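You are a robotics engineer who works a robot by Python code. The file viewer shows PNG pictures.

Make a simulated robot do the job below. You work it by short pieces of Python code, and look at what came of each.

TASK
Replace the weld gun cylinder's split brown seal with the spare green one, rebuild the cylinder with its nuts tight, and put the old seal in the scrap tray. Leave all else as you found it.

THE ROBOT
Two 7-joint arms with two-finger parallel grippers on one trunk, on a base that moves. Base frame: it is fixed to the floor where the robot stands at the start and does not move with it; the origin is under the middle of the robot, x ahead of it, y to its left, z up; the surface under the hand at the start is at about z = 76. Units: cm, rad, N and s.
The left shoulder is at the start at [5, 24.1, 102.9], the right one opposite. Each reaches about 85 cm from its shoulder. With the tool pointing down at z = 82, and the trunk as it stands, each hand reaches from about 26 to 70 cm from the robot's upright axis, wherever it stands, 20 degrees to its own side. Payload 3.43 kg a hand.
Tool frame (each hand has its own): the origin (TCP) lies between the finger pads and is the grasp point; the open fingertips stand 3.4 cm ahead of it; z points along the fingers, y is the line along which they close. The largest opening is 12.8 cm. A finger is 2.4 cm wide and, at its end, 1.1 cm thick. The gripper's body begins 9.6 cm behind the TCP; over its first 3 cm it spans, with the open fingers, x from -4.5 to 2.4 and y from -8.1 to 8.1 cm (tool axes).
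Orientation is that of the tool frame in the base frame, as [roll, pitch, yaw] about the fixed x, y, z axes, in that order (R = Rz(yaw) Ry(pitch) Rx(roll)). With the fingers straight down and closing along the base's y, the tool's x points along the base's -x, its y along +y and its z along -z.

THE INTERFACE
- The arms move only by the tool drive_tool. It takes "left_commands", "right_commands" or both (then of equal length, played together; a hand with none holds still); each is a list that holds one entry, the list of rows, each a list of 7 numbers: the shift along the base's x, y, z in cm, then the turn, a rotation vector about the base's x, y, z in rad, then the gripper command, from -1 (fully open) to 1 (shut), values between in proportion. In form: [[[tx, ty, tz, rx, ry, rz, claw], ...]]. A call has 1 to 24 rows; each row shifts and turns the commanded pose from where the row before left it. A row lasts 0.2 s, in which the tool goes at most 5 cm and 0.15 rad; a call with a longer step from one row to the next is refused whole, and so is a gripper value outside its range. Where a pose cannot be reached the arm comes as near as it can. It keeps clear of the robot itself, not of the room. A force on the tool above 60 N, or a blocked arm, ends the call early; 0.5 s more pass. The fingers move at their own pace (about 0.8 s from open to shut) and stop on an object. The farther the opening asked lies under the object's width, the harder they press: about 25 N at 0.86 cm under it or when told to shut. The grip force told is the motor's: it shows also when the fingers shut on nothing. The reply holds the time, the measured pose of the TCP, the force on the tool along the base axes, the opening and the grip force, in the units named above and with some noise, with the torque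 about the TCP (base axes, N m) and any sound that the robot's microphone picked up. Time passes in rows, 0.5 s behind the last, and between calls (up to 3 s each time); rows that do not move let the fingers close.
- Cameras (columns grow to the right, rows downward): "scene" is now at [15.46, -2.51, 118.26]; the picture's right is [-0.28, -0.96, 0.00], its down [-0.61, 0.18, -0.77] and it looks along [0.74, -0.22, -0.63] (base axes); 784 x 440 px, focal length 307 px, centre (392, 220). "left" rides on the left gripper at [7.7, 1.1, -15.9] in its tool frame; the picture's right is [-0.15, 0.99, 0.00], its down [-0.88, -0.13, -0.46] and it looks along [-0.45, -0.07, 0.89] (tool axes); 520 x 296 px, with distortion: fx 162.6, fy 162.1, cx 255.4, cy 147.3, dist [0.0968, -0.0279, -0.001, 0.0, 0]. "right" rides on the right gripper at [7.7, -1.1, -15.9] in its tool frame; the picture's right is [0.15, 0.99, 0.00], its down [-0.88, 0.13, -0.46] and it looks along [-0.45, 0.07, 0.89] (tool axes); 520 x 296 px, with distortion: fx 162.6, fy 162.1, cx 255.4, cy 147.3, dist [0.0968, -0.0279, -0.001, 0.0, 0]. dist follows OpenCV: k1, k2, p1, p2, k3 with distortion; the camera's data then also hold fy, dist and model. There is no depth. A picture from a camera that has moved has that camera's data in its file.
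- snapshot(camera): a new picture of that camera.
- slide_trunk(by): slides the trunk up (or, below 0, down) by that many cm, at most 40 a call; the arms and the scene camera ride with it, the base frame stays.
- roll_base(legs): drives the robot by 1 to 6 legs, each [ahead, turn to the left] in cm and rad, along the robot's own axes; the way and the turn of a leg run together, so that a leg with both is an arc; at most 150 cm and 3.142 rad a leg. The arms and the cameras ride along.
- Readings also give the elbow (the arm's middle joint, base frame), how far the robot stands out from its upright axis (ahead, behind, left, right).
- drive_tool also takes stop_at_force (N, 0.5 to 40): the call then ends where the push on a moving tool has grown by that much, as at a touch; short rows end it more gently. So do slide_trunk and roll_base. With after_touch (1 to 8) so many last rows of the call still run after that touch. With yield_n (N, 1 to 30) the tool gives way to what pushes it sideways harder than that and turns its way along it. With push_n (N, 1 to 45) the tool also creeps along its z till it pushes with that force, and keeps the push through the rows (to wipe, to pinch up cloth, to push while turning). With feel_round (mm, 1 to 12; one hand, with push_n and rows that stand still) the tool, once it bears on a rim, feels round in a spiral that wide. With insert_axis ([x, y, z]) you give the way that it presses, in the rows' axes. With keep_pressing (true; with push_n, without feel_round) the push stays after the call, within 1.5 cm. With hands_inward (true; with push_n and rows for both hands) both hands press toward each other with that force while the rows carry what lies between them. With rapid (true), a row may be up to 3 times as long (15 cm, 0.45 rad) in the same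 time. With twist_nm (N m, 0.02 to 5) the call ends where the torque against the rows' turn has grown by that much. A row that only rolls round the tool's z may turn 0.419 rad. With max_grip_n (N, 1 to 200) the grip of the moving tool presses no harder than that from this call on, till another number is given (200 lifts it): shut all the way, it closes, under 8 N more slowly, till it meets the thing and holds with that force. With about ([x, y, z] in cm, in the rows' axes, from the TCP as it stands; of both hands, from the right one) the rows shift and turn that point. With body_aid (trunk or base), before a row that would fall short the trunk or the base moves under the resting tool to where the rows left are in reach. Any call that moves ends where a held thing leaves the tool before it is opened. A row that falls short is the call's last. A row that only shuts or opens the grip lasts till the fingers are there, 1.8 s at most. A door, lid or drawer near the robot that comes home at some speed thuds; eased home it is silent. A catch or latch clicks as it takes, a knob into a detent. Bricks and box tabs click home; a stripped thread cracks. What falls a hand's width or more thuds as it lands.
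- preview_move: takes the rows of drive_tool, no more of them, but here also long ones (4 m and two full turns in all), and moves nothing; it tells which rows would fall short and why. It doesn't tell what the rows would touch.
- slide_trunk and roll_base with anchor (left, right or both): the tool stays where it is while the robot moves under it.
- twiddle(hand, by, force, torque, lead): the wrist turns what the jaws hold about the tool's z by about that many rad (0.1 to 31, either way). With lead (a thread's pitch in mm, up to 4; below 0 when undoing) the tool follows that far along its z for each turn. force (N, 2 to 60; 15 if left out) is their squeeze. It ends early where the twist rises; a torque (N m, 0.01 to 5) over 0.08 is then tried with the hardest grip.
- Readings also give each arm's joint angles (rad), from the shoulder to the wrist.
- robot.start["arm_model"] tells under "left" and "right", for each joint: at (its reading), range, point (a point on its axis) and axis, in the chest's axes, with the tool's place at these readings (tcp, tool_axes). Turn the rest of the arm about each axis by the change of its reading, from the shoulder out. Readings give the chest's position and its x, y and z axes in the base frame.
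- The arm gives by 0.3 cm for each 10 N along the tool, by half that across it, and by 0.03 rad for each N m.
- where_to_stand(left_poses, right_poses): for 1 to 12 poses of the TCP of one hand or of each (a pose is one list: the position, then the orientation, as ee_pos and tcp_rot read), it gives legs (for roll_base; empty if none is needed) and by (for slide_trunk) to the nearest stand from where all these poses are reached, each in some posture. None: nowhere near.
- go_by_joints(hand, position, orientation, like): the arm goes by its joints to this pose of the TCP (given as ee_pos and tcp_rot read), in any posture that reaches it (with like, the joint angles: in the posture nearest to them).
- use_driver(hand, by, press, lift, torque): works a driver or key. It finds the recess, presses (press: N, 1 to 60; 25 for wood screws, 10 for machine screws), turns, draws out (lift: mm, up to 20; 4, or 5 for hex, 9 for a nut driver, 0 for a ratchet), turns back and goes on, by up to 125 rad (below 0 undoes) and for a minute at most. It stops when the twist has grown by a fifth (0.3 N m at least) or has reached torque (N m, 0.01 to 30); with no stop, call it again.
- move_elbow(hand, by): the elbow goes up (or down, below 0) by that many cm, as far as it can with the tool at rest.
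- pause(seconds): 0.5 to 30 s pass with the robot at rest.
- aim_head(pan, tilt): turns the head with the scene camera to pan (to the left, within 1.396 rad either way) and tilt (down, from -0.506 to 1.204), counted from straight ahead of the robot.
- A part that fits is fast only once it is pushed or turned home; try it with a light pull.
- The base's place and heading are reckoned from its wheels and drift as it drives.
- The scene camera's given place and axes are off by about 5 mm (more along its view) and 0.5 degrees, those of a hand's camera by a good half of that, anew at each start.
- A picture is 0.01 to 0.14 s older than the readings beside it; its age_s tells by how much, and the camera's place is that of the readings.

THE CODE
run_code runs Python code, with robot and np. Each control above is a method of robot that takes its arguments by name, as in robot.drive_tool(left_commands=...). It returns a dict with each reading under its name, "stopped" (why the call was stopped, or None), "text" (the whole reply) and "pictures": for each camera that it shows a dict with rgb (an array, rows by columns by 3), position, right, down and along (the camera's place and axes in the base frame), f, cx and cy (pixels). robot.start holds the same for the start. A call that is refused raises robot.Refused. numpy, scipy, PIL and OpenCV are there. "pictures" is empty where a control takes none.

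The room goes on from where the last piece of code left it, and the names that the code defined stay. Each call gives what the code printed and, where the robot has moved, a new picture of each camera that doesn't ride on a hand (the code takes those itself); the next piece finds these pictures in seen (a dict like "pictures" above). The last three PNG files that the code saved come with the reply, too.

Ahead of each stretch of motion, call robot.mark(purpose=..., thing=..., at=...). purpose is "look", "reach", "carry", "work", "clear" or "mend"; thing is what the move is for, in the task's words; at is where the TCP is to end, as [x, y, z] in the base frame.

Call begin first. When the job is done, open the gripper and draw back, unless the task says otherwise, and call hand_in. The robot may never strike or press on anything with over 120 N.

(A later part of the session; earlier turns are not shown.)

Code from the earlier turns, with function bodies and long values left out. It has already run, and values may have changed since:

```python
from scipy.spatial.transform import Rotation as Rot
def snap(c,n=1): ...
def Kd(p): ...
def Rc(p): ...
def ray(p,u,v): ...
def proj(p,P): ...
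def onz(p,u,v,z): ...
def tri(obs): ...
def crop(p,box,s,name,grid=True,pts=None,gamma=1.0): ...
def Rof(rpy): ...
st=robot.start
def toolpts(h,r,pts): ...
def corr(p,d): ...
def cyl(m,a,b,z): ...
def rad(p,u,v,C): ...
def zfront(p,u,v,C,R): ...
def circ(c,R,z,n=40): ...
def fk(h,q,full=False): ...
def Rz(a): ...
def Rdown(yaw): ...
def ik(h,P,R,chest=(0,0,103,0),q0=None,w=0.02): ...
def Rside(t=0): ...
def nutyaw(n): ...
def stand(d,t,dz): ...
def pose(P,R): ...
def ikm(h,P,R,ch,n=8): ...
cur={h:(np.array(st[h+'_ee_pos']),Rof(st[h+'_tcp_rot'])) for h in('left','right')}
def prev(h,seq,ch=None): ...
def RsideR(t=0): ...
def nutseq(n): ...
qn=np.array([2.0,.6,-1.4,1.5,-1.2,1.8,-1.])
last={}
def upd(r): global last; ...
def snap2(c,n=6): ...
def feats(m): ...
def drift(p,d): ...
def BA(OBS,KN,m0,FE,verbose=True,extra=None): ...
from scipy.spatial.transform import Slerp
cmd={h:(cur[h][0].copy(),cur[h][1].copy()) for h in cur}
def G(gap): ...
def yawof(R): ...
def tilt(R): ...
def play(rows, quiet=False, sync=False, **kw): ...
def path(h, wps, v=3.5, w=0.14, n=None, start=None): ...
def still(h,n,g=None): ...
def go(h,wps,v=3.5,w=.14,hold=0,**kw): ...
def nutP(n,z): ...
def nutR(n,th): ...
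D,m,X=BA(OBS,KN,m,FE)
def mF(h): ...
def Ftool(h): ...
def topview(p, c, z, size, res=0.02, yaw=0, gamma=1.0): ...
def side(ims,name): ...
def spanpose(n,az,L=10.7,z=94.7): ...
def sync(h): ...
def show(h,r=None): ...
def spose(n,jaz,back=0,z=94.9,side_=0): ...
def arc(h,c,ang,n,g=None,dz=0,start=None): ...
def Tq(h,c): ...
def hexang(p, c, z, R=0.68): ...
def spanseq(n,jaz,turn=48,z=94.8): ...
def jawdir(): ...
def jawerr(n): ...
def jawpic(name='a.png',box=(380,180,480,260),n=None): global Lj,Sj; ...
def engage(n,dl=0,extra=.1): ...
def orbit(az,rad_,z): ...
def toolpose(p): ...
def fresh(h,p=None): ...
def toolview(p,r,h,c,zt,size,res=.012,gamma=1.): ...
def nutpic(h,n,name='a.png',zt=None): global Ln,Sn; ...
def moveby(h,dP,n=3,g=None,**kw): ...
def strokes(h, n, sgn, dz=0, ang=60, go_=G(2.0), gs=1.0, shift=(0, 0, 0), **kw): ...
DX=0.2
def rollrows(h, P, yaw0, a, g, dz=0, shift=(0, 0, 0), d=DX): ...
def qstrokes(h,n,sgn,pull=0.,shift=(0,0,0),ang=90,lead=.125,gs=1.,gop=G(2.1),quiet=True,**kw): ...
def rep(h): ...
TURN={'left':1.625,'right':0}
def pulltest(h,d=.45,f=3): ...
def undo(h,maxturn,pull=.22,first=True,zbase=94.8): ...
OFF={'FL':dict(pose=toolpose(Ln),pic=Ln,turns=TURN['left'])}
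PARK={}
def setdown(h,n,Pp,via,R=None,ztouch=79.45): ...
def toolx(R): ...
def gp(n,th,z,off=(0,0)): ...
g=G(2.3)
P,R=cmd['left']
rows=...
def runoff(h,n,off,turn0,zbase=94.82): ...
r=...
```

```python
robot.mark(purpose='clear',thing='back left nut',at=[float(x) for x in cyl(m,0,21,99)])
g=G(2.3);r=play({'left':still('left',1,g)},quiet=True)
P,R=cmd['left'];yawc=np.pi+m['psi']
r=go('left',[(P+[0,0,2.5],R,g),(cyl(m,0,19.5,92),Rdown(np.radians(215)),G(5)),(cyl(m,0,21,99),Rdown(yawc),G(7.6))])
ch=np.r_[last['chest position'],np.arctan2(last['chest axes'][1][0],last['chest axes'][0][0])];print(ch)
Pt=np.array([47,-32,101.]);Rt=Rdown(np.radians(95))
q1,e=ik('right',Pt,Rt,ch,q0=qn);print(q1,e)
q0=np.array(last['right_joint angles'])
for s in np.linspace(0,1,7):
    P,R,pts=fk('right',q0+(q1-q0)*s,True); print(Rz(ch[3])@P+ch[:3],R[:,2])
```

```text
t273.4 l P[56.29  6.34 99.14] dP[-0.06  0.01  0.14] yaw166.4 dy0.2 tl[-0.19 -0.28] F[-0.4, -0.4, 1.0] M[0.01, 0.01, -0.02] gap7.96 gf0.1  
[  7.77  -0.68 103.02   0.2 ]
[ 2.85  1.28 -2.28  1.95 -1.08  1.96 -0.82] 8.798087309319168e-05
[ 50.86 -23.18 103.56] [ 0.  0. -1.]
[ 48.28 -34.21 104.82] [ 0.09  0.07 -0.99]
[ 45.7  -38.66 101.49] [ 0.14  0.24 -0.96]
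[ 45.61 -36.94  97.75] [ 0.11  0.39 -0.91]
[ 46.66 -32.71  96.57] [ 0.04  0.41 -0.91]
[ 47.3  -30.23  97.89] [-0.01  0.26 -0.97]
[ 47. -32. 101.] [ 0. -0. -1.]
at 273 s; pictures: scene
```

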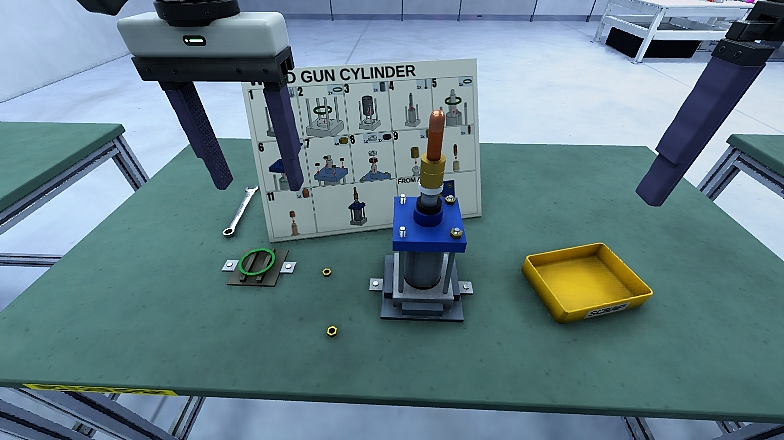

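```python
def chest(): a=last['chest axes'];return np.r_[last['chest position'],np.arctan2(a[0][1],a[0][0])]
ch=chest()
Pt=np.array([48,-33,99.]);Rt=Rdown(np.radians(95))
q1,e=ik('right',Pt,Rt,ch,q0=qn);print(q1,e)
for s in np.linspace(0,1,9):
    P,R,pts=fk('right',q0+(q1-q0)*s,True); print(Rz(ch[3])@P+ch[:3],R[:,2],Rz(ch[3])@pts[3]+ch[:3])
for n in('BR','FR'):
    for th in(-45,45): print(n,th,ik('right',*gp(n,th,95),ch,q0=q1))
print(ik('right',cyl(m,0,0,90.3),RsideR(0),ch,q0=q1),ik('right',cyl(m,0,0,107),RsideR(0),ch,q0=q1))
```

```text
[ 1.97  0.77 -1.5   1.6  -1.26  1.9  -0.97] 4.997702772241193e-06
[ 38.7  -38.18 103.56] [ 0.  0. -1.] [ 10.94 -48.96 122.92]
[ 35.62 -45.61 104.11] [ 0.08  0.1  -0.99] [  4.65 -51.59 119.26]
[ 33.34 -49.85 101.85] [ 0.13  0.24 -0.96] [  1.21 -53.71 113.69]
[ 33.46 -50.72  98.25] [ 0.14  0.38 -0.92] [  1.22 -55.28 107.74]
[ 35.98 -48.62  95.17] [ 0.1   0.48 -0.87] [  4.43 -56.18 103.01]
[ 39.73 -44.47  93.76] [ 0.02  0.51 -0.86] [  9.9  -56.23 100.81]
[ 43.36 -39.56  94.17] [-0.05  0.44 -0.9 ] [ 16.18 -55.22 101.79]
[ 46.12 -35.34  95.97] [-0.07  0.27 -0.96] [ 21.68 -52.99 105.88]
[ 48. -33.  99.] [ 0. -0. -1.] [ 25.08 -49.47 112.25]
BR -45 (array([ 1.91,  0.36, -1.56,  1.42, -1.28,  1.75, -0.45]), np.float64(1.462115175439329e-05))
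BR 45 (array([ 1.84,  0.35, -1.46,  1.4 , -1.35,  1.81, -2.01]), np.float64(3.52569536640568e-05))
FR -45 (array([ 2.14,  0.43, -1.78,  1.7 , -1.06,  1.55,  1.26]), np.float64(6.190850343881344e-05))
FR 45 (array([ 1.95,  0.45, -1.55,  1.7 , -1.2 ,  1.71, -0.25]), np.float64(2.0775413301005843e-05))
(array([ 0.8 ,  0.87, -0.95,  1.77, -0.53,  0.8 , -1.47]), np.float64(6.9392231195954e-05)) (array([ 1.21,  0.92, -0.97,  1.85, -0.52,  0.76, -1.05]), np.float64(5.7972883222235704e-05))
at 273 s; pictures: none, as the robot has not moved
```

```python
robot.mark(purpose='reach',thing='back right nut',at=[float(x) for x in nutP('BR',94.8)])
ps=pose(Pt,Rt)
r=upd(robot.go_by_joints(hand='right',position=ps[:3],orientation=ps[3:],like=[float(x) for x in q1]));sync('right');show('right');print(r['right_joint angles'])
if not r['stopped'] and np.linalg.norm(cur['right'][0]-Pt)<1:
    g=G(2.3)
    r=go('right',[([51,-26.5,98.8],Rdown(np.radians(84)),g),(gp('BR',-45,98.3,(0,-1.5))[0],nutR('BR',-45),g),(*gp('BR',-45,96.7),g)],v=2.5)
    hx=nutpic('right','BR')
    crop(Ln,(170,40,340,170),8,'b.png',pts=proj(corr(Ln,D['right']),np.r_[feats(m),toolpts('right',last,[[1.15,1.7,3.4],[1.15,-1.7,3.4]])]))
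```

```text
t278.3 r P[ 48.02 -33.05  98.99] dP[0. 0. 0.] yaw94.9 dy0.0 tl[-0.05  0.17] F[-0.1, 1.7, 0.4] M[0.04, 0.0, 0.0] gap12.81 gf0.0  
[1.976, 0.773, -1.504, 1.6, -1.257, 1.902, -0.967]
t280.5 r P[ 53.8  -18.3   96.62] dP[ 0.05 -0.04 -0.08] yaw76.3 dy0.0 tl[-0.13 -0.38] F[0.3, -0.8, 0.3] M[0.0, -0.01, -0.03] gap2.3 gf0.1  
hex (np.float64(29.9), array([0.03, 0.13]), np.float64(0.58)) tool-nut (cyl) [-0.04 -0.13 96.67]
at 280 s; pictures: scene, a.png, b.png
```

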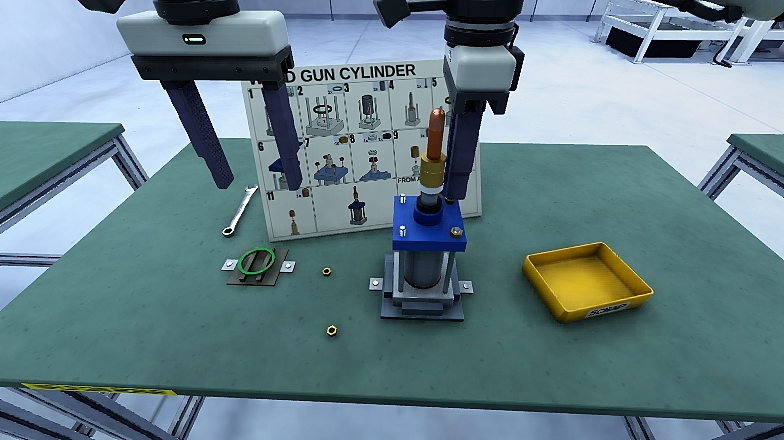

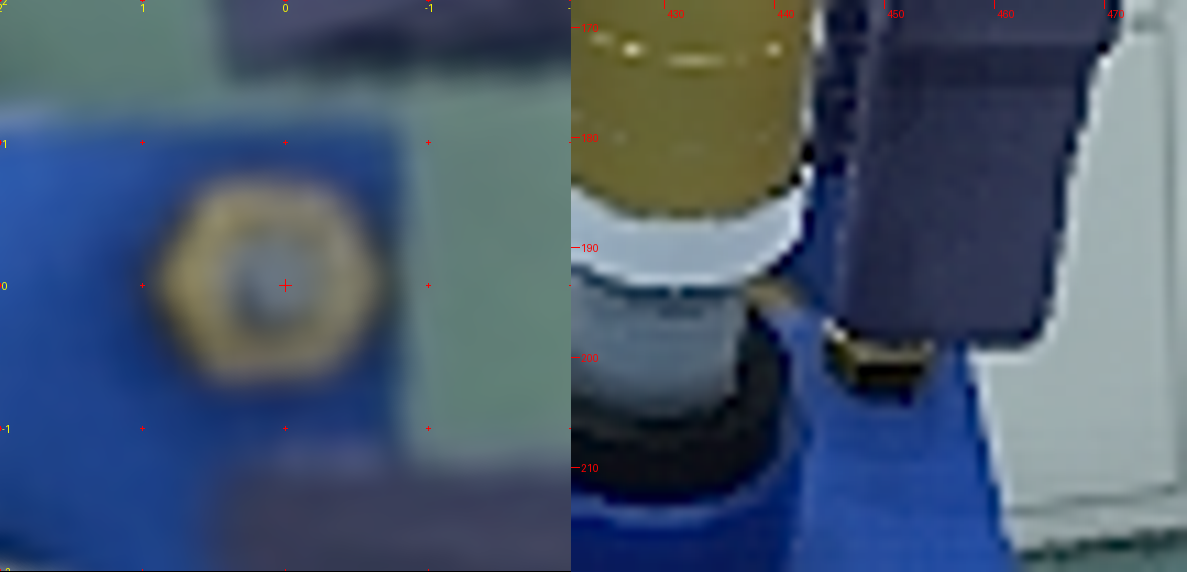

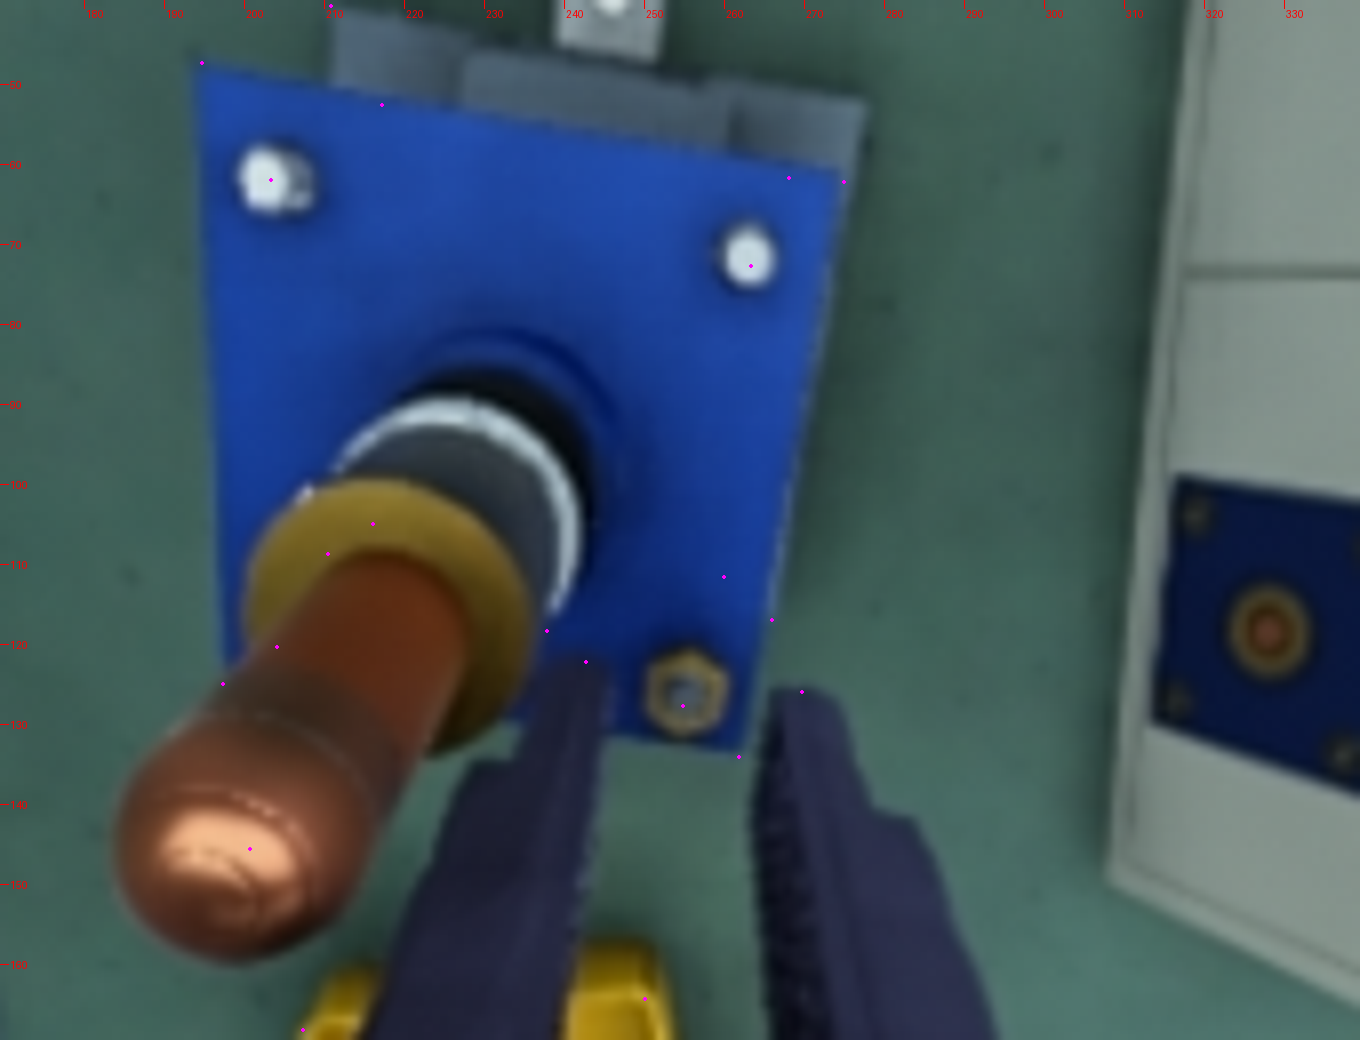

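```python
print(runoff('right','BR',(.03,.1),.08,zbase=94.78))
hx=nutpic('right','BR',zt=m['zc']+.72+.125*TURN['right'])
```

```text
t281.7 r P[ 53.82 -18.26  94.87] dP[-0.   -0.02  0.06] yaw76.3 dy-0.0 tl[-0.11 -0.33] F[-0.5, 0.5, 0.0] M[-0.01, -0.03, 0.01] gap2.11 gf0.1  
t284.1 turns0.33 cam[ 53.97 -18.18  94.74] cam-cmd[-0.1  -0.08 -0.1 ] rd-cmd[-0.08  0.08 -0.03] F[ 0.34  1.37 -0.38] Mz-0.02 gap1.22  
t291.3 turns0.83 cam[ 53.93 -18.09  95.02] cam-cmd[-0.14 -0.01  0.08] rd-cmd[ 0.01 -0.03  0.07] F[-0.05  1.28  0.38] Mz0.0 gap1.22  
t298.8 turns1.33 cam[ 53.93 -18.11  95.11] cam-cmd[-0.14 -0.05  0.18] rd-cmd[-0.03 -0.04  0.07] F[-1.11  0.8   0.41] Mz0.01 gap1.22  
t305.5 turns1.83 cam[ 53.93 -18.12  95.09] cam-cmd[-0.12 -0.07  0.17] rd-cmd[-0.   -0.07  0.06] F[ 0.13  0.16 -0.03] Mz0.02 gap1.21  
t312.5 turns2.33 cam[ 53.88 -18.17  94.96] cam-cmd[-0.17 -0.13  0.02] rd-cmd[-0.01 -0.07  0.03] F[-0.85  0.96  0.14] Mz0.02 gap1.21  
t319.7 turns2.83 cam[ 53.89 -18.15  95.15] cam-cmd[-0.15 -0.12  0.09] rd-cmd[0.   0.04 0.1 ] F[-0.12 -1.25  0.59] Mz0.02 gap1.22  
t326.5 turns3.33 cam[ 53.92 -18.25  95.29] cam-cmd[-0.12 -0.2   0.18] rd-cmd[ 0.01 -0.03  0.15] F[ 0.4  -1.32  0.61] Mz0.02 gap1.22  
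t334.0 turns3.83 cam[ 53.88 -18.24  95.28] cam-cmd[-0.16 -0.18  0.15] rd-cmd[-0.02 -0.    0.11] F[-0.04  0.89  0.36] Mz-0.01 gap1.22  
t340.8 turns4.33 cam[ 53.97 -18.11  95.42] cam-cmd[-0.08 -0.06  0.24] rd-cmd[ 0.01 -0.03  0.21] F[-0.87 -1.27  0.33] Mz0.04 gap1.23  
t344.6 turns4.58 cam[ 54.04 -18.18  95.44] cam-cmd[ 0.01 -0.11  0.01] rd-cmd[ 0.06 -0.01 -0.02] F[ 2.5   0.   -4.23] Mz-0.01 gap1.38  
t348.6 turns4.83 cam[ 53.94 -18.07  95.33] cam-cmd[-0.12 -0.   -0.13] rd-cmd[ 0.   -0.01 -0.07] F[-1.15 -0.11 -4.85] Mz-0.02 gap1.24  
t352.9 turns5.08 cam[ 54.   -18.18  95.58] cam-cmd[-0.05 -0.11  0.09] rd-cmd[-0.03  0.01  0.09] F[-0.57  0.16 -0.13] Mz0.02 gap1.39  
no pull
hex (np.float64(31.0), array([0.13, 0.02]), np.float64(0.68)) tool-nut (cyl) [ 0.23 -0.07 95.58]
at 353 s; pictures: scene, a.png
```

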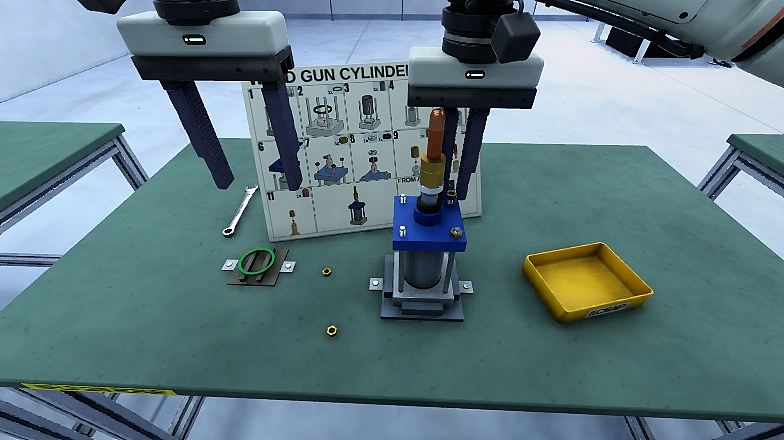

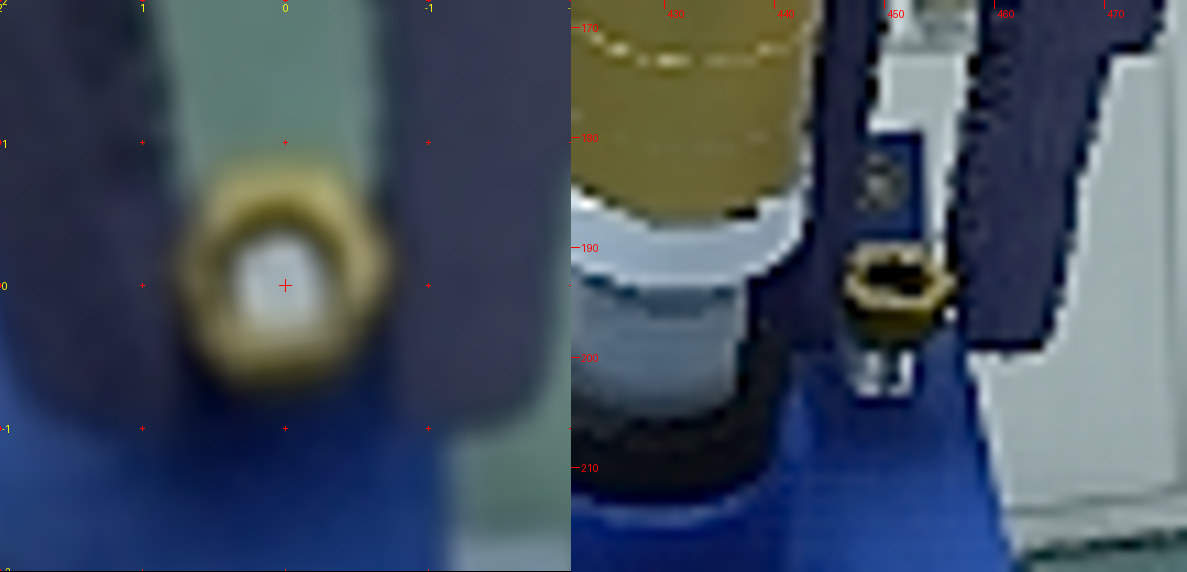

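```python
OFF['BR']=dict(pose=toolpose(Ln),pic=Ln,turns=TURN['right'])
def setdown(h,n,Pp,via,R=None,ztouch=79.45):
    R0=cmd[h][1];R=R0 if R is None else R
    fr=Slerp([0,len(via)],Rot.from_matrix(np.array([R0,R])))
    go(h,[(v,fr(i+.3).as_matrix(),1.) for i,v in enumerate(via)]+[(np.r_[Pp[:2],ztouch+2.5],R,1.),(np.r_[Pp[:2],ztouch+.55],R,1.)],quiet=True)
    r=play({h:[[0,0,-.12,0,0,0,1.]]*9},stop_at_force=2.5)
    p=snap2(h,2);PARK[n]=dict(pose=toolpose(p),rd=cur[h],pic=p)
    return r
robot.mark(purpose='carry',thing='back right nut',at=[float(x) for x in cyl(m,-4,-13,79.5)])
r=play({'right':[[0,0,.25,0,0,0,1.]]*2+[[0,0,.4,0,0,0,1.]]*2},stop_at_force=3)
if not r['stopped'] and last['right_finger_gap']>1.1:
    r=setdown('right','BR',cyl(m,-4,-13,0),[cyl(m,2.6,-7.8,97.6),cyl(m,-2.5,-12.5,93)],Rdown(np.radians(115)))
    if r['stopped'] and cur['right'][0][2]<79.8:
        robot.mark(purpose='clear',thing='back right nut',at=[float(x) for x in cyl(m,-4,-13,83)])
        g=G(2.3);r=play({'right':still('right',1,g)},quiet=True)
        robot.mark(purpose='reach',thing='front right nut',at=[float(x) for x in nutP('FR',94.8)])
        P,R=cmd['right']
        r=go('right',[(P+[0,0,2.5],R,g),(cyl(m,-6,-13,92),Rdown(np.radians(75)),g),(cyl(m,-6,-8.5,98.6),Rdown(np.radians(15)),g),(gp('FR',-45,98.3,(-.5,-.7))[0],nutR('FR',-45),g),(*gp('FR',-45,96.5),g)],w=.147)
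        hx=nutpic('right','FR')
```

```text
t354.0 r P[ 54.2  -18.06  96.84] dP[0.15 0.01 0.04] yaw166.1 dy-0.2 tl[0.08 0.31] F[0.0, -0.5, -0.3] M[0.04, 0.01, -0.02] gap1.39 gf24.9  
t358.2 r P[ 44.37 -25.64  79.61] dP[0. 0. 0.] yaw115.2 dy0.0 tl[-0.01 -0.32] F[0.3, -1.0, 0.1] M[0.0, 0.02, 0.01] gap1.39 gf24.5 STOP:stopped in row 7 (right hand): the force on the tool changed by as much as was asked; the commanded pose now l 
t363.3 r P[ 47.31 -16.56  96.59] dP[ 0.13 -0.11  0.09] yaw346.3 dy0.0 tl[-0.12 -0.01] F[0.4, 0.3, -0.2] M[-0.02, -0.04, -0.02] gap2.28 gf0.1  
hex (np.float64(37.1), array([ 0.1 , -0.05]), np.float64(0.59)) tool-nut (cyl) [-0.15 -0.06 96.54]
at 363 s; pictures: scene, a.png
```

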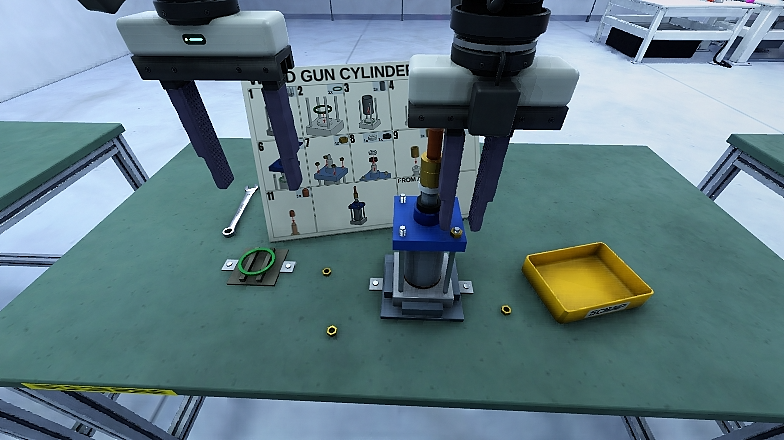

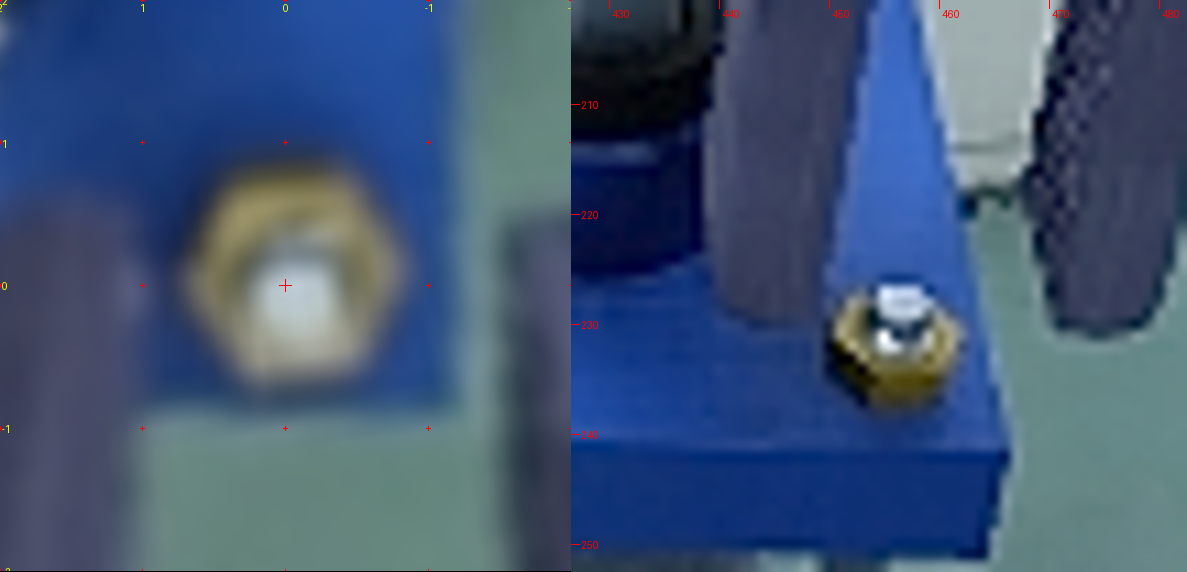

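```python
print(runoff('right','FR',(.05,-.05),.1,zbase=94.78))
hx=nutpic('right','FR',zt=m['zc']+.72+.125*TURN['right'])
```

```text
t364.5 r P[ 47.17 -16.51  94.69] dP[-0.01 -0.07 -0.05] yaw346.2 dy-0.1 tl[-0.13 -0.06] F[0.4, -0.1, -0.1] M[-0.01, 0.05, -0.02] gap2.12 gf0.0  
t366.6 turns0.35 cam[ 47.31 -16.64  94.59] cam-cmd[-0.02  0.04 -0.18] rd-cmd[-0.05 -0.07 -0.03] F[0.18 0.89 0.58] Mz-0.04 gap1.39  
t374.0 turns0.85 cam[ 47.17 -16.62  94.71] cam-cmd[-0.16  0.04 -0.22] rd-cmd[-0.01 -0.23 -0.17] F[-0.32  0.54  0.  ] Mz0.04 gap1.4  
t381.7 turns1.35 cam[ 47.25 -16.67  95.14] cam-cmd[-0.08 -0.01  0.06] rd-cmd[-0.06 -0.09  0.02] F[ 0.5  -0.4   0.24] Mz-0.03 gap1.37  
t388.7 turns1.85 cam[ 47.26 -16.72  95.14] cam-cmd[-0.07 -0.06  0.08] rd-cmd[-0.01 -0.2   0.04] F[-0.4  -0.46 -0.23] Mz0.02 gap1.37  
t395.9 turns2.35 cam[ 47.2  -16.67  94.99] cam-cmd[-0.12  0.   -0.06] rd-cmd[-0.05 -0.05 -0.01] F[ 0.13 -0.59  0.22] Mz-0.01 gap1.37  
t402.9 turns2.85 cam[ 47.29 -16.62  95.16] cam-cmd[-0.04  0.06  0.  ] rd-cmd[ 0.   -0.12  0.13] F[ 1.01 -0.36 -0.03] Mz0.0 gap1.37  
t409.9 turns3.35 cam[ 47.28 -16.76  95.38] cam-cmd[-0.06 -0.07  0.18] rd-cmd[-0.07 -0.08  0.05] F[-0.46 -0.29  0.58] Mz0.02 gap1.37  
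t416.9 turns3.85 cam[ 47.33 -16.74  95.2 ] cam-cmd[-0.01 -0.05  0.03] rd-cmd[-0.01 -0.09  0.12] F[0.06 0.2  0.21] Mz-0.02 gap1.4  
t423.9 turns4.35 cam[ 47.14 -16.73  95.47] cam-cmd[-0.19 -0.05  0.2 ] rd-cmd[-0.03 -0.01  0.1 ] F[-0.83 -0.11  0.07] Mz-0.03 gap1.39  
t427.7 turns4.60 cam[ 47.15 -16.69  95.51] cam-cmd[-0.18 -0.   -0.01] rd-cmd[-0.01  0.03 -0.11] F[-0.96  1.12 -5.58] Mz0.02 gap1.21  
t431.7 turns4.85 cam[ 47.14 -16.71  95.46] cam-cmd[-0.17 -0.04 -0.09] rd-cmd[ 0.    0.   -0.19] F[-0.73  0.06 -3.68] Mz0.0 gap1.4  
t435.1 turns5.10 cam[ 47.31 -16.56  95.57] cam-cmd[ 0.01  0.11 -0.02] rd-cmd[-0.08 -0.03  0.1 ] F[-0.04 -0.27 -0.02] Mz-0.04 gap1.22  
no pull
hex (np.float64(34.4), array([0.07, 0.13]), np.float64(0.59)) tool-nut (cyl) [-0.04 -0.08 95.57]
at 435 s; pictures: scene, a.png
```

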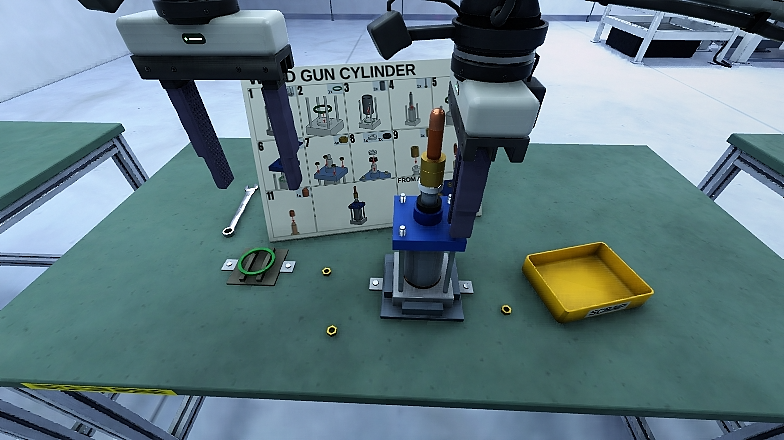

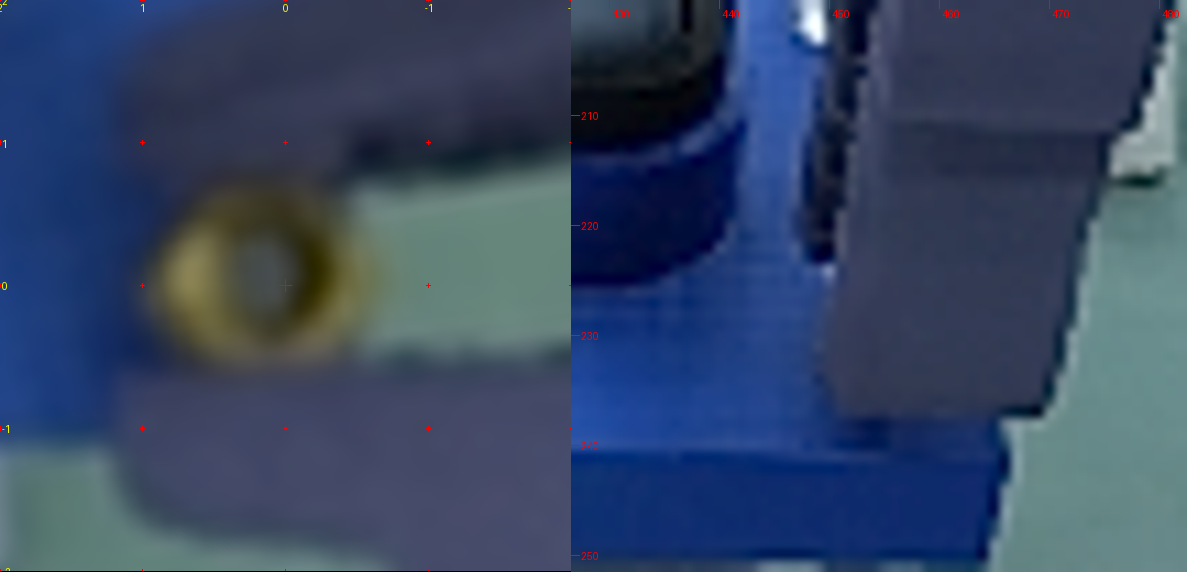

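```python
OFF['FR']=dict(pose=toolpose(Ln),pic=Ln,turns=TURN['right'])
robot.mark(purpose='carry',thing='front right nut',at=[float(x) for x in cyl(m,-10,-13,79.5)])
r=play({'right':[[0,0,.25,0,0,0,1.]]*2+[[0,0,.4,0,0,0,1.]]*2},stop_at_force=3)
if not r['stopped'] and last['right_finger_gap']>1.1:
    r=setdown('right','FR',cyl(m,-10,-13,0),[cyl(m,-5.5,-7,97.6),cyl(m,-9.3,-12.3,93)])
P,R=cmd['right'];g=G(2.3);gw=G(11.6)
wps=[(P+[0,0,2.5],R,g),(cyl(m,-7,-14,87),RsideR(1.15),G(6)),(cyl(m,-2,-14,90.5),RsideR(.45),gw),(cyl(m,0,-11,90.4),RsideR(0.05),gw),(cyl(m,0,-8.5,90.3),RsideR(0),gw)]
print(prev('right',[w[:2] for w in wps]+[(cyl(m,0,0,90.3),RsideR(0)),(cyl(m,0,0,108),RsideR(0)),(cyl(m,-2,-24,108),RsideR(0))])['text'])
q=np.array(last['right_joint angles']);ch=chest()
for w in wps+[(cyl(m,0,0,90.3),RsideR(0))]:
    q,e=ik('right',w[0],w[1],ch,q0=q);P_,R_,pts=fk('right',q,True);print(q,round(e,2),Rz(ch[3])@pts[3]+ch[:3],Rz(ch[3])@pts[5]+ch[:3])
```

```text
t436.3 r P[ 47.31 -16.59  97.01] dP[0.01 0.08 0.13] yaw76.1 dy-0.2 tl[ 0.19 -0.11] F[0.1, 0.1, 0.5] M[0.0, -0.03, -0.03] gap1.22 gf24.9  
t440.1 r P[ 38.56 -24.37  79.64] dP[0. 0. 0.] yaw76.3 dy0.0 tl[ 0.13 -0.09] F[1.1, -0.3, 0.9] M[-0.02, -0.02, -0.03] gap1.22 gf25.0 STOP:stopped in row 6 (right hand): the force on the tool changed by as much as was asked; the commanded pose now l 
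every row is in reach
[ 1.82  0.84 -1.73  2.22 -1.43  1.49 -0.17] 0.0 [ 24.77 -50.99 107.9 ] [ 38.51 -24.34 105.74]
[ 1.77  1.15 -1.6   2.13 -1.2   1.3  -0.57] 0.0 [ 16.48 -55.13 105.66] [ 38.96 -35.38 108.54]
[ 1.44  1.29 -1.48  1.84 -0.56  1.04 -1.31] 0.0 [ 12.18 -56.16 101.61] [ 41.06 -47.84 100.76]
[ 1.13  1.18 -1.37  1.7  -0.14  1.   -1.75] 0.0 [ 14.65 -55.24  97.35] [ 43.16 -47.65  91.58]
[ 1.1   1.13 -1.36  1.72 -0.1   0.95 -1.8 ] 0.0 [ 15.85 -54.73  96.28] [ 43.75 -45.25  90.3 ]
[ 1.13  0.96 -1.39  1.78 -0.14  0.72 -1.77] 0.0 [ 20.49 -52.65  94.74] [ 45.77 -36.99  90.3 ]
at 440 s; pictures: scene
```

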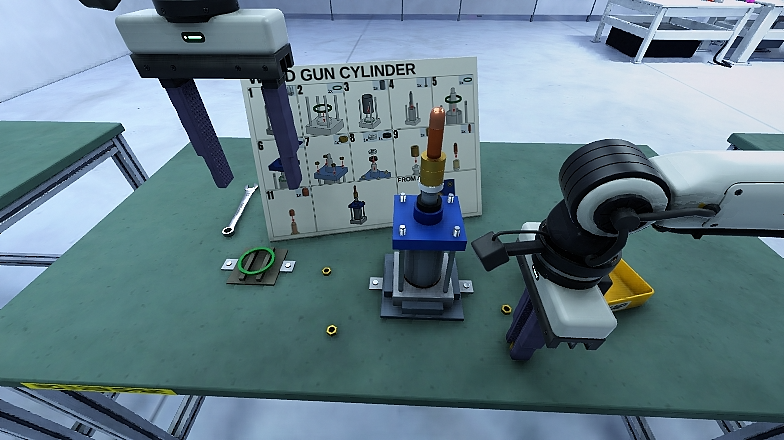

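```python
robot.mark(purpose='clear',thing='front right nut',at=[float(x) for x in P+[0,0,2.5]])
r=play({'right':still('right',1,g)},quiet=True)
robot.mark(purpose='reach',thing='blue cap of the cylinder',at=[float(x) for x in cyl(m,0,0,90.3)])
r=go('right',wps,v=3,hold=1)
R9=fresh('right',snap2('right',4));L9=snap2('left',4);S9=snap2('scene',4);print(cur['right'][0],cmd['right'][0],cur['right'][1])
FT=[[sx*1.15,sy*5.8,3.4] for sx in(-1,1) for sy in(-1,1)]
def tp(h,pts): return cur[h][0]+np.array(pts,float)@cur[h][1].T
crop(R9,(130,0,390,220),5,'a.png',pts=proj(corr(R9,D['right']),np.r_[feats(m),tp('right',FT)]))
crop(L9,(0,40,260,240),5,'b.png',pts=proj(corr(L9,D['left']),np.r_[feats(m),tp('right',FT)]))
```

```text
t444.3 r P[ 49.31 -22.34  90.2 ] dP[-0.04 -0.02 -0.1 ] yaw322.6 dy-124.5 tl[13.46 55.69] F[0.5, 0.3, -1.1] M[0.03, 0.0, 0.0] gap11.61 gf0.0  
[ 49.31 -22.3   90.28] [ 49.35 -22.32  90.3 ] [[ 0.    0.97  0.24]
 [-0.   -0.24  0.97]
 [ 1.   -0.    0.  ]]
at 444 s; pictures: scene, a.png, b.png
```

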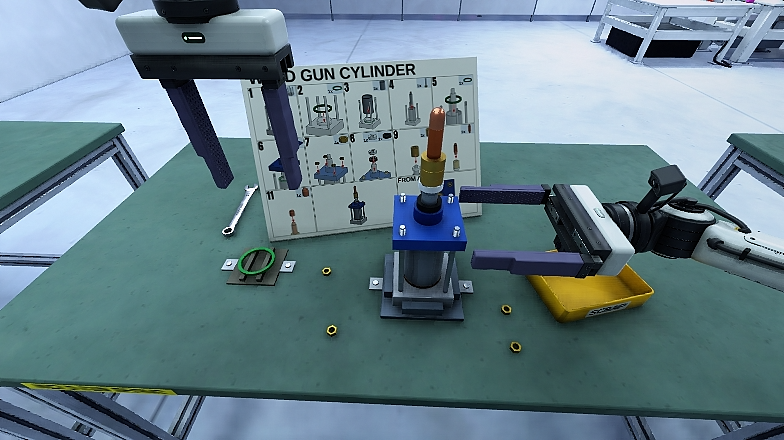

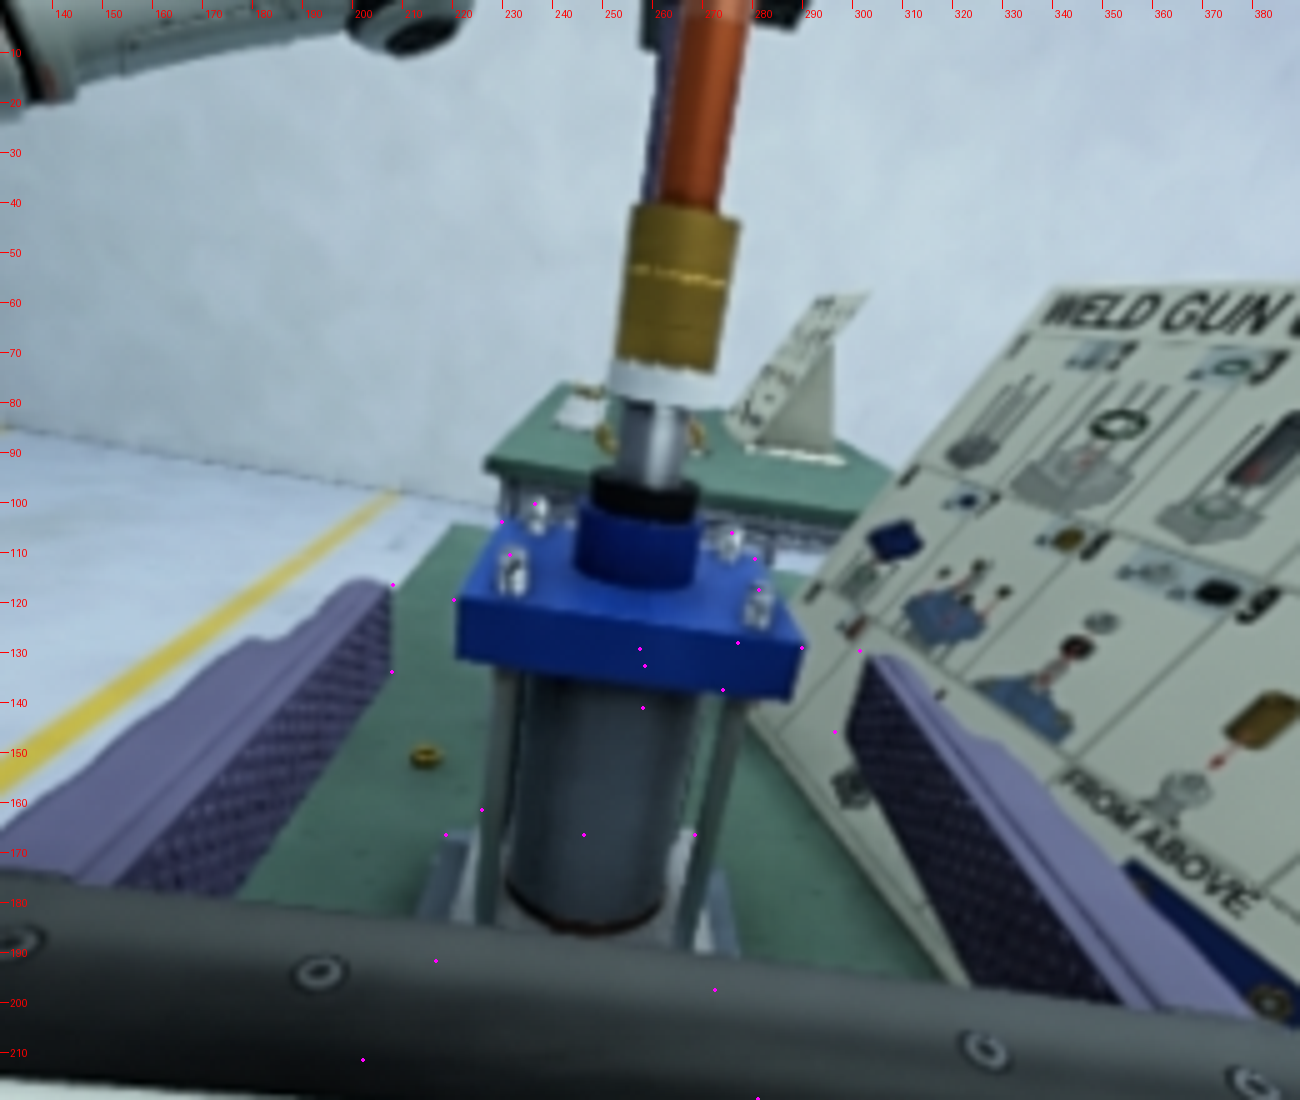

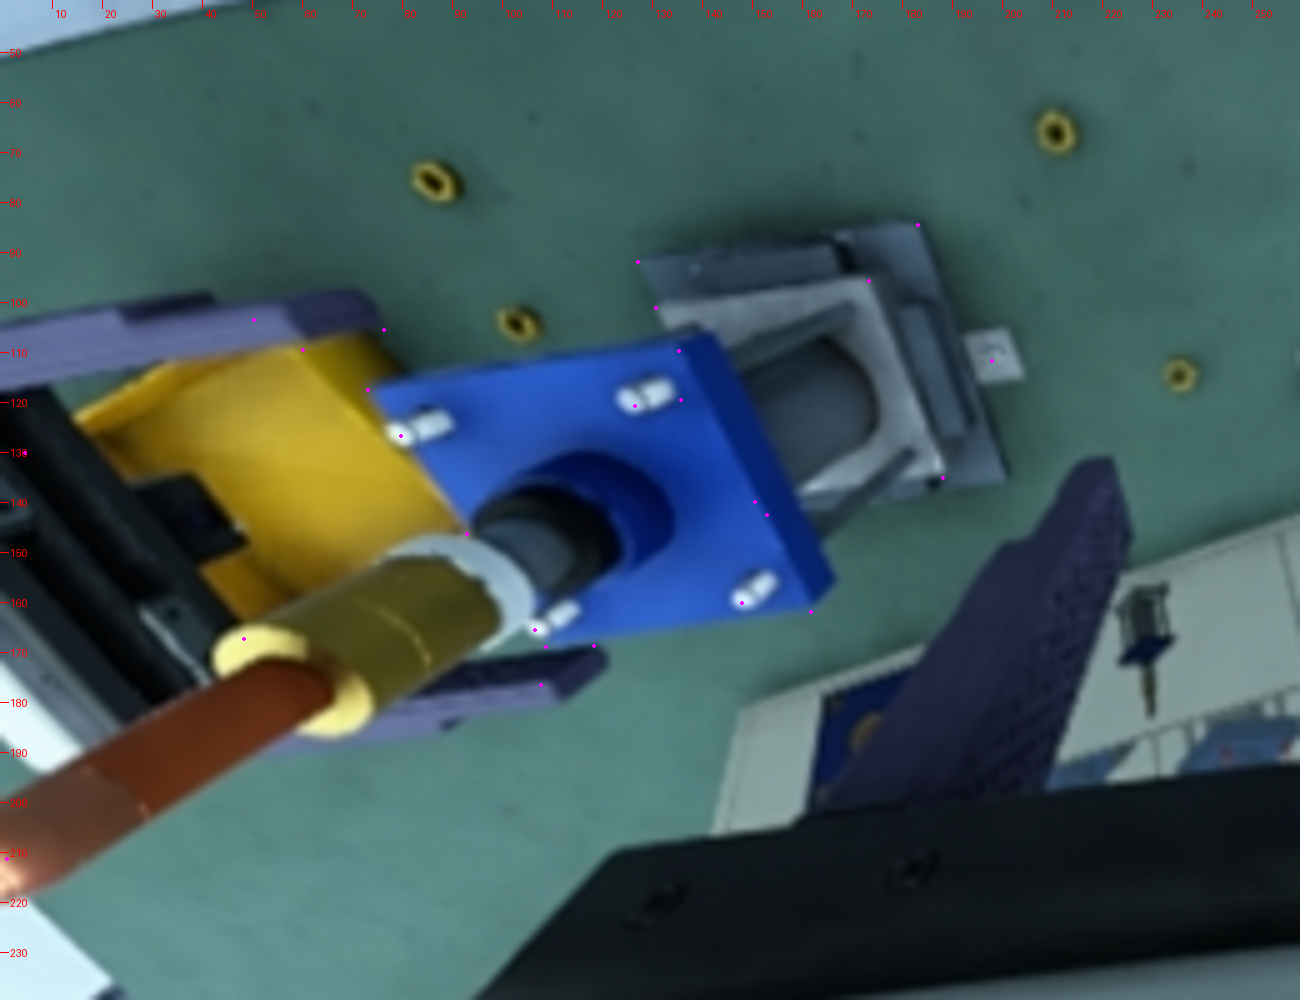

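```python
def blob(p,u,v,r=4,thr=.6):
    u0,v0=int(round(u)),int(round(v));W=p['rgb'][v0-r:v0+r+1,u0-r:u0+r+1].astype(float).min(2);w=np.clip(W-(W.min()+thr*(W.max()-W.min())),0,None)
    yy,xx=np.mgrid[-r:r+1,-r:r+1];return u0+(w*xx).sum()/w.sum(),v0+(w*yy).sum()/w.sum()
def tocyl(P): return Rz(-m['psi'])@(np.array(P)-[m['cx'],m['cy'],0])
Lc9=corr(L9,D['left'])
for nm,u,v in [('FR',79.3,126.3),('FL',125.3,119.7),('BL',148,159),('BR',107,165)]: print(nm,tocyl(onz(Lc9,u,v,m['zs'])))
for nm,u,v in [('FR',73,116.8),('FL',135,108),('BL',162,160.7)]: print('cap',nm,tocyl(onz(Lc9,u,v,m['zc'])))
def showR(h):
    r=last;P,R=cur[h];E=np.degrees(Rot.from_matrix(R@cmd[h][1].T).as_rotvec());A=Rz(-m['psi'])
    print(f"t{r['time_s']} {h[0]} cyl{tocyl(P)} dP{A@(P-cmd[h][0])} dR{A@E} Fcyl{A@mF(h)} Mcyl{A@np.array(r[h+'_moment'])} gap{r[h+'_finger_gap']} gf{r[h+'_grip_force']}",str(r['stopped'] or '')[:80],{k:v for k,v in r.items() if k not in st and k!='pictures' and 'mean force' not in k and 'joints allow' not in k and not k.startswith('stopped')} or '')
Rg=Rz(np.radians(-.4))@RsideR(0)
r=go('right',[(cyl(m,0.03,0,90.33),Rg,gw)],v=2.2,quiet=True,stop_at_force=6);showR('right')
if not r['stopped']:
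    r=play({'right':[[0,0,0,0,0,0,G(9.4)]]+still('right',4,1.)},quiet=True);showR('right')
```

```text
FR [-3.36 -3.34 92.13]
FL [-3.47  3.24 92.13]
BL [ 3.1   3.41 92.13]
BR [ 3.23 -3.2  92.13]
cap FR [-4.59 -4.44 91.11]
cap FL [-4.72  4.56 91.11]
cap BL [ 4.25  4.64 91.11]
t448.1 r cyl[-0.06  0.05 90.26] dP[-0.09  0.05 -0.07] dR[0.05 0.21 0.02] Fcyl[-0.51 -0.43  0.3 ] Mcyl[-0.    0.02  0.  ] gap11.61 gf0.0  
t449.9 r cyl[-0.13 -0.04 90.33] dP[-0.16 -0.04  0.  ] dR[0.   0.22 0.25] Fcyl[-0.92 -0.45  0.06] Mcyl[-0.07 -0.04  0.06] gap9.0 gf25.1
at 450 s; pictures: scene
```

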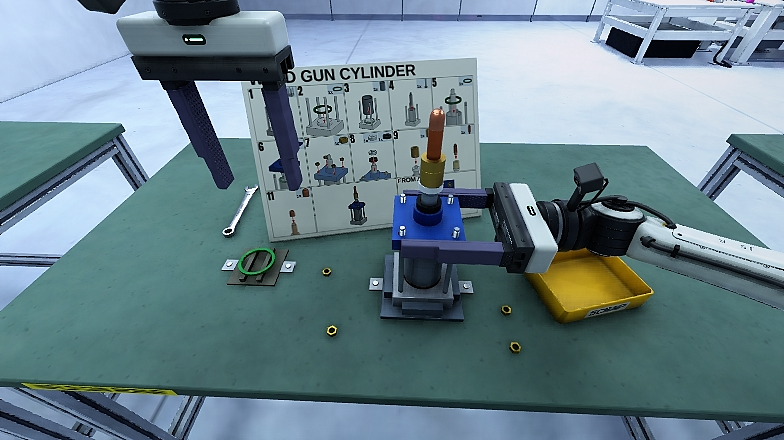

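```python
R10=snap2('right',4);S10=snap2('scene',4);L10=snap2('left',4)
HEAD0=dict(cmd=(cmd['right'][0].copy(),cmd['right'][1].copy()),rd=cur['right'],cam=toolpose(R10),q=last['right_joint angles'])
robot.mark(purpose='carry',thing='cap with piston rod and electrode',at=[float(x) for x in cyl(m,-1,-24,108)])
r=play({'right':[[0,0,.15,0,0,0,1.]]*8+still('right',3)},quiet=True,stop_at_force=18);showR('right')
def look3(name='a.png',sbox=(370,60,490,320),rbox=(205,0,325,200),lbox=(0,60,220,230)):
    global Rk,Sk,Lk
    Rk=snap2('right',3);Sk=snap2('scene',3);Lk=snap2('left',3)
    side([crop(Sk,sbox,4,None,gamma=.8),crop(Rk,rbox,5,None,gamma=.8)],name);crop(Lk,lbox,5,'b.png',gamma=.8)
look3()
```

```text
t452.3 r cyl[-0.05 -0.06 91.42] dP[-0.08 -0.06 -0.11] dR[-0.11  0.19  0.31] Fcyl[-2.93 -1.95 -6.07] Mcyl[-0.07  0.    0.17] gap9.0 gf24.8
at 452 s; pictures: scene, a.png, b.png
```

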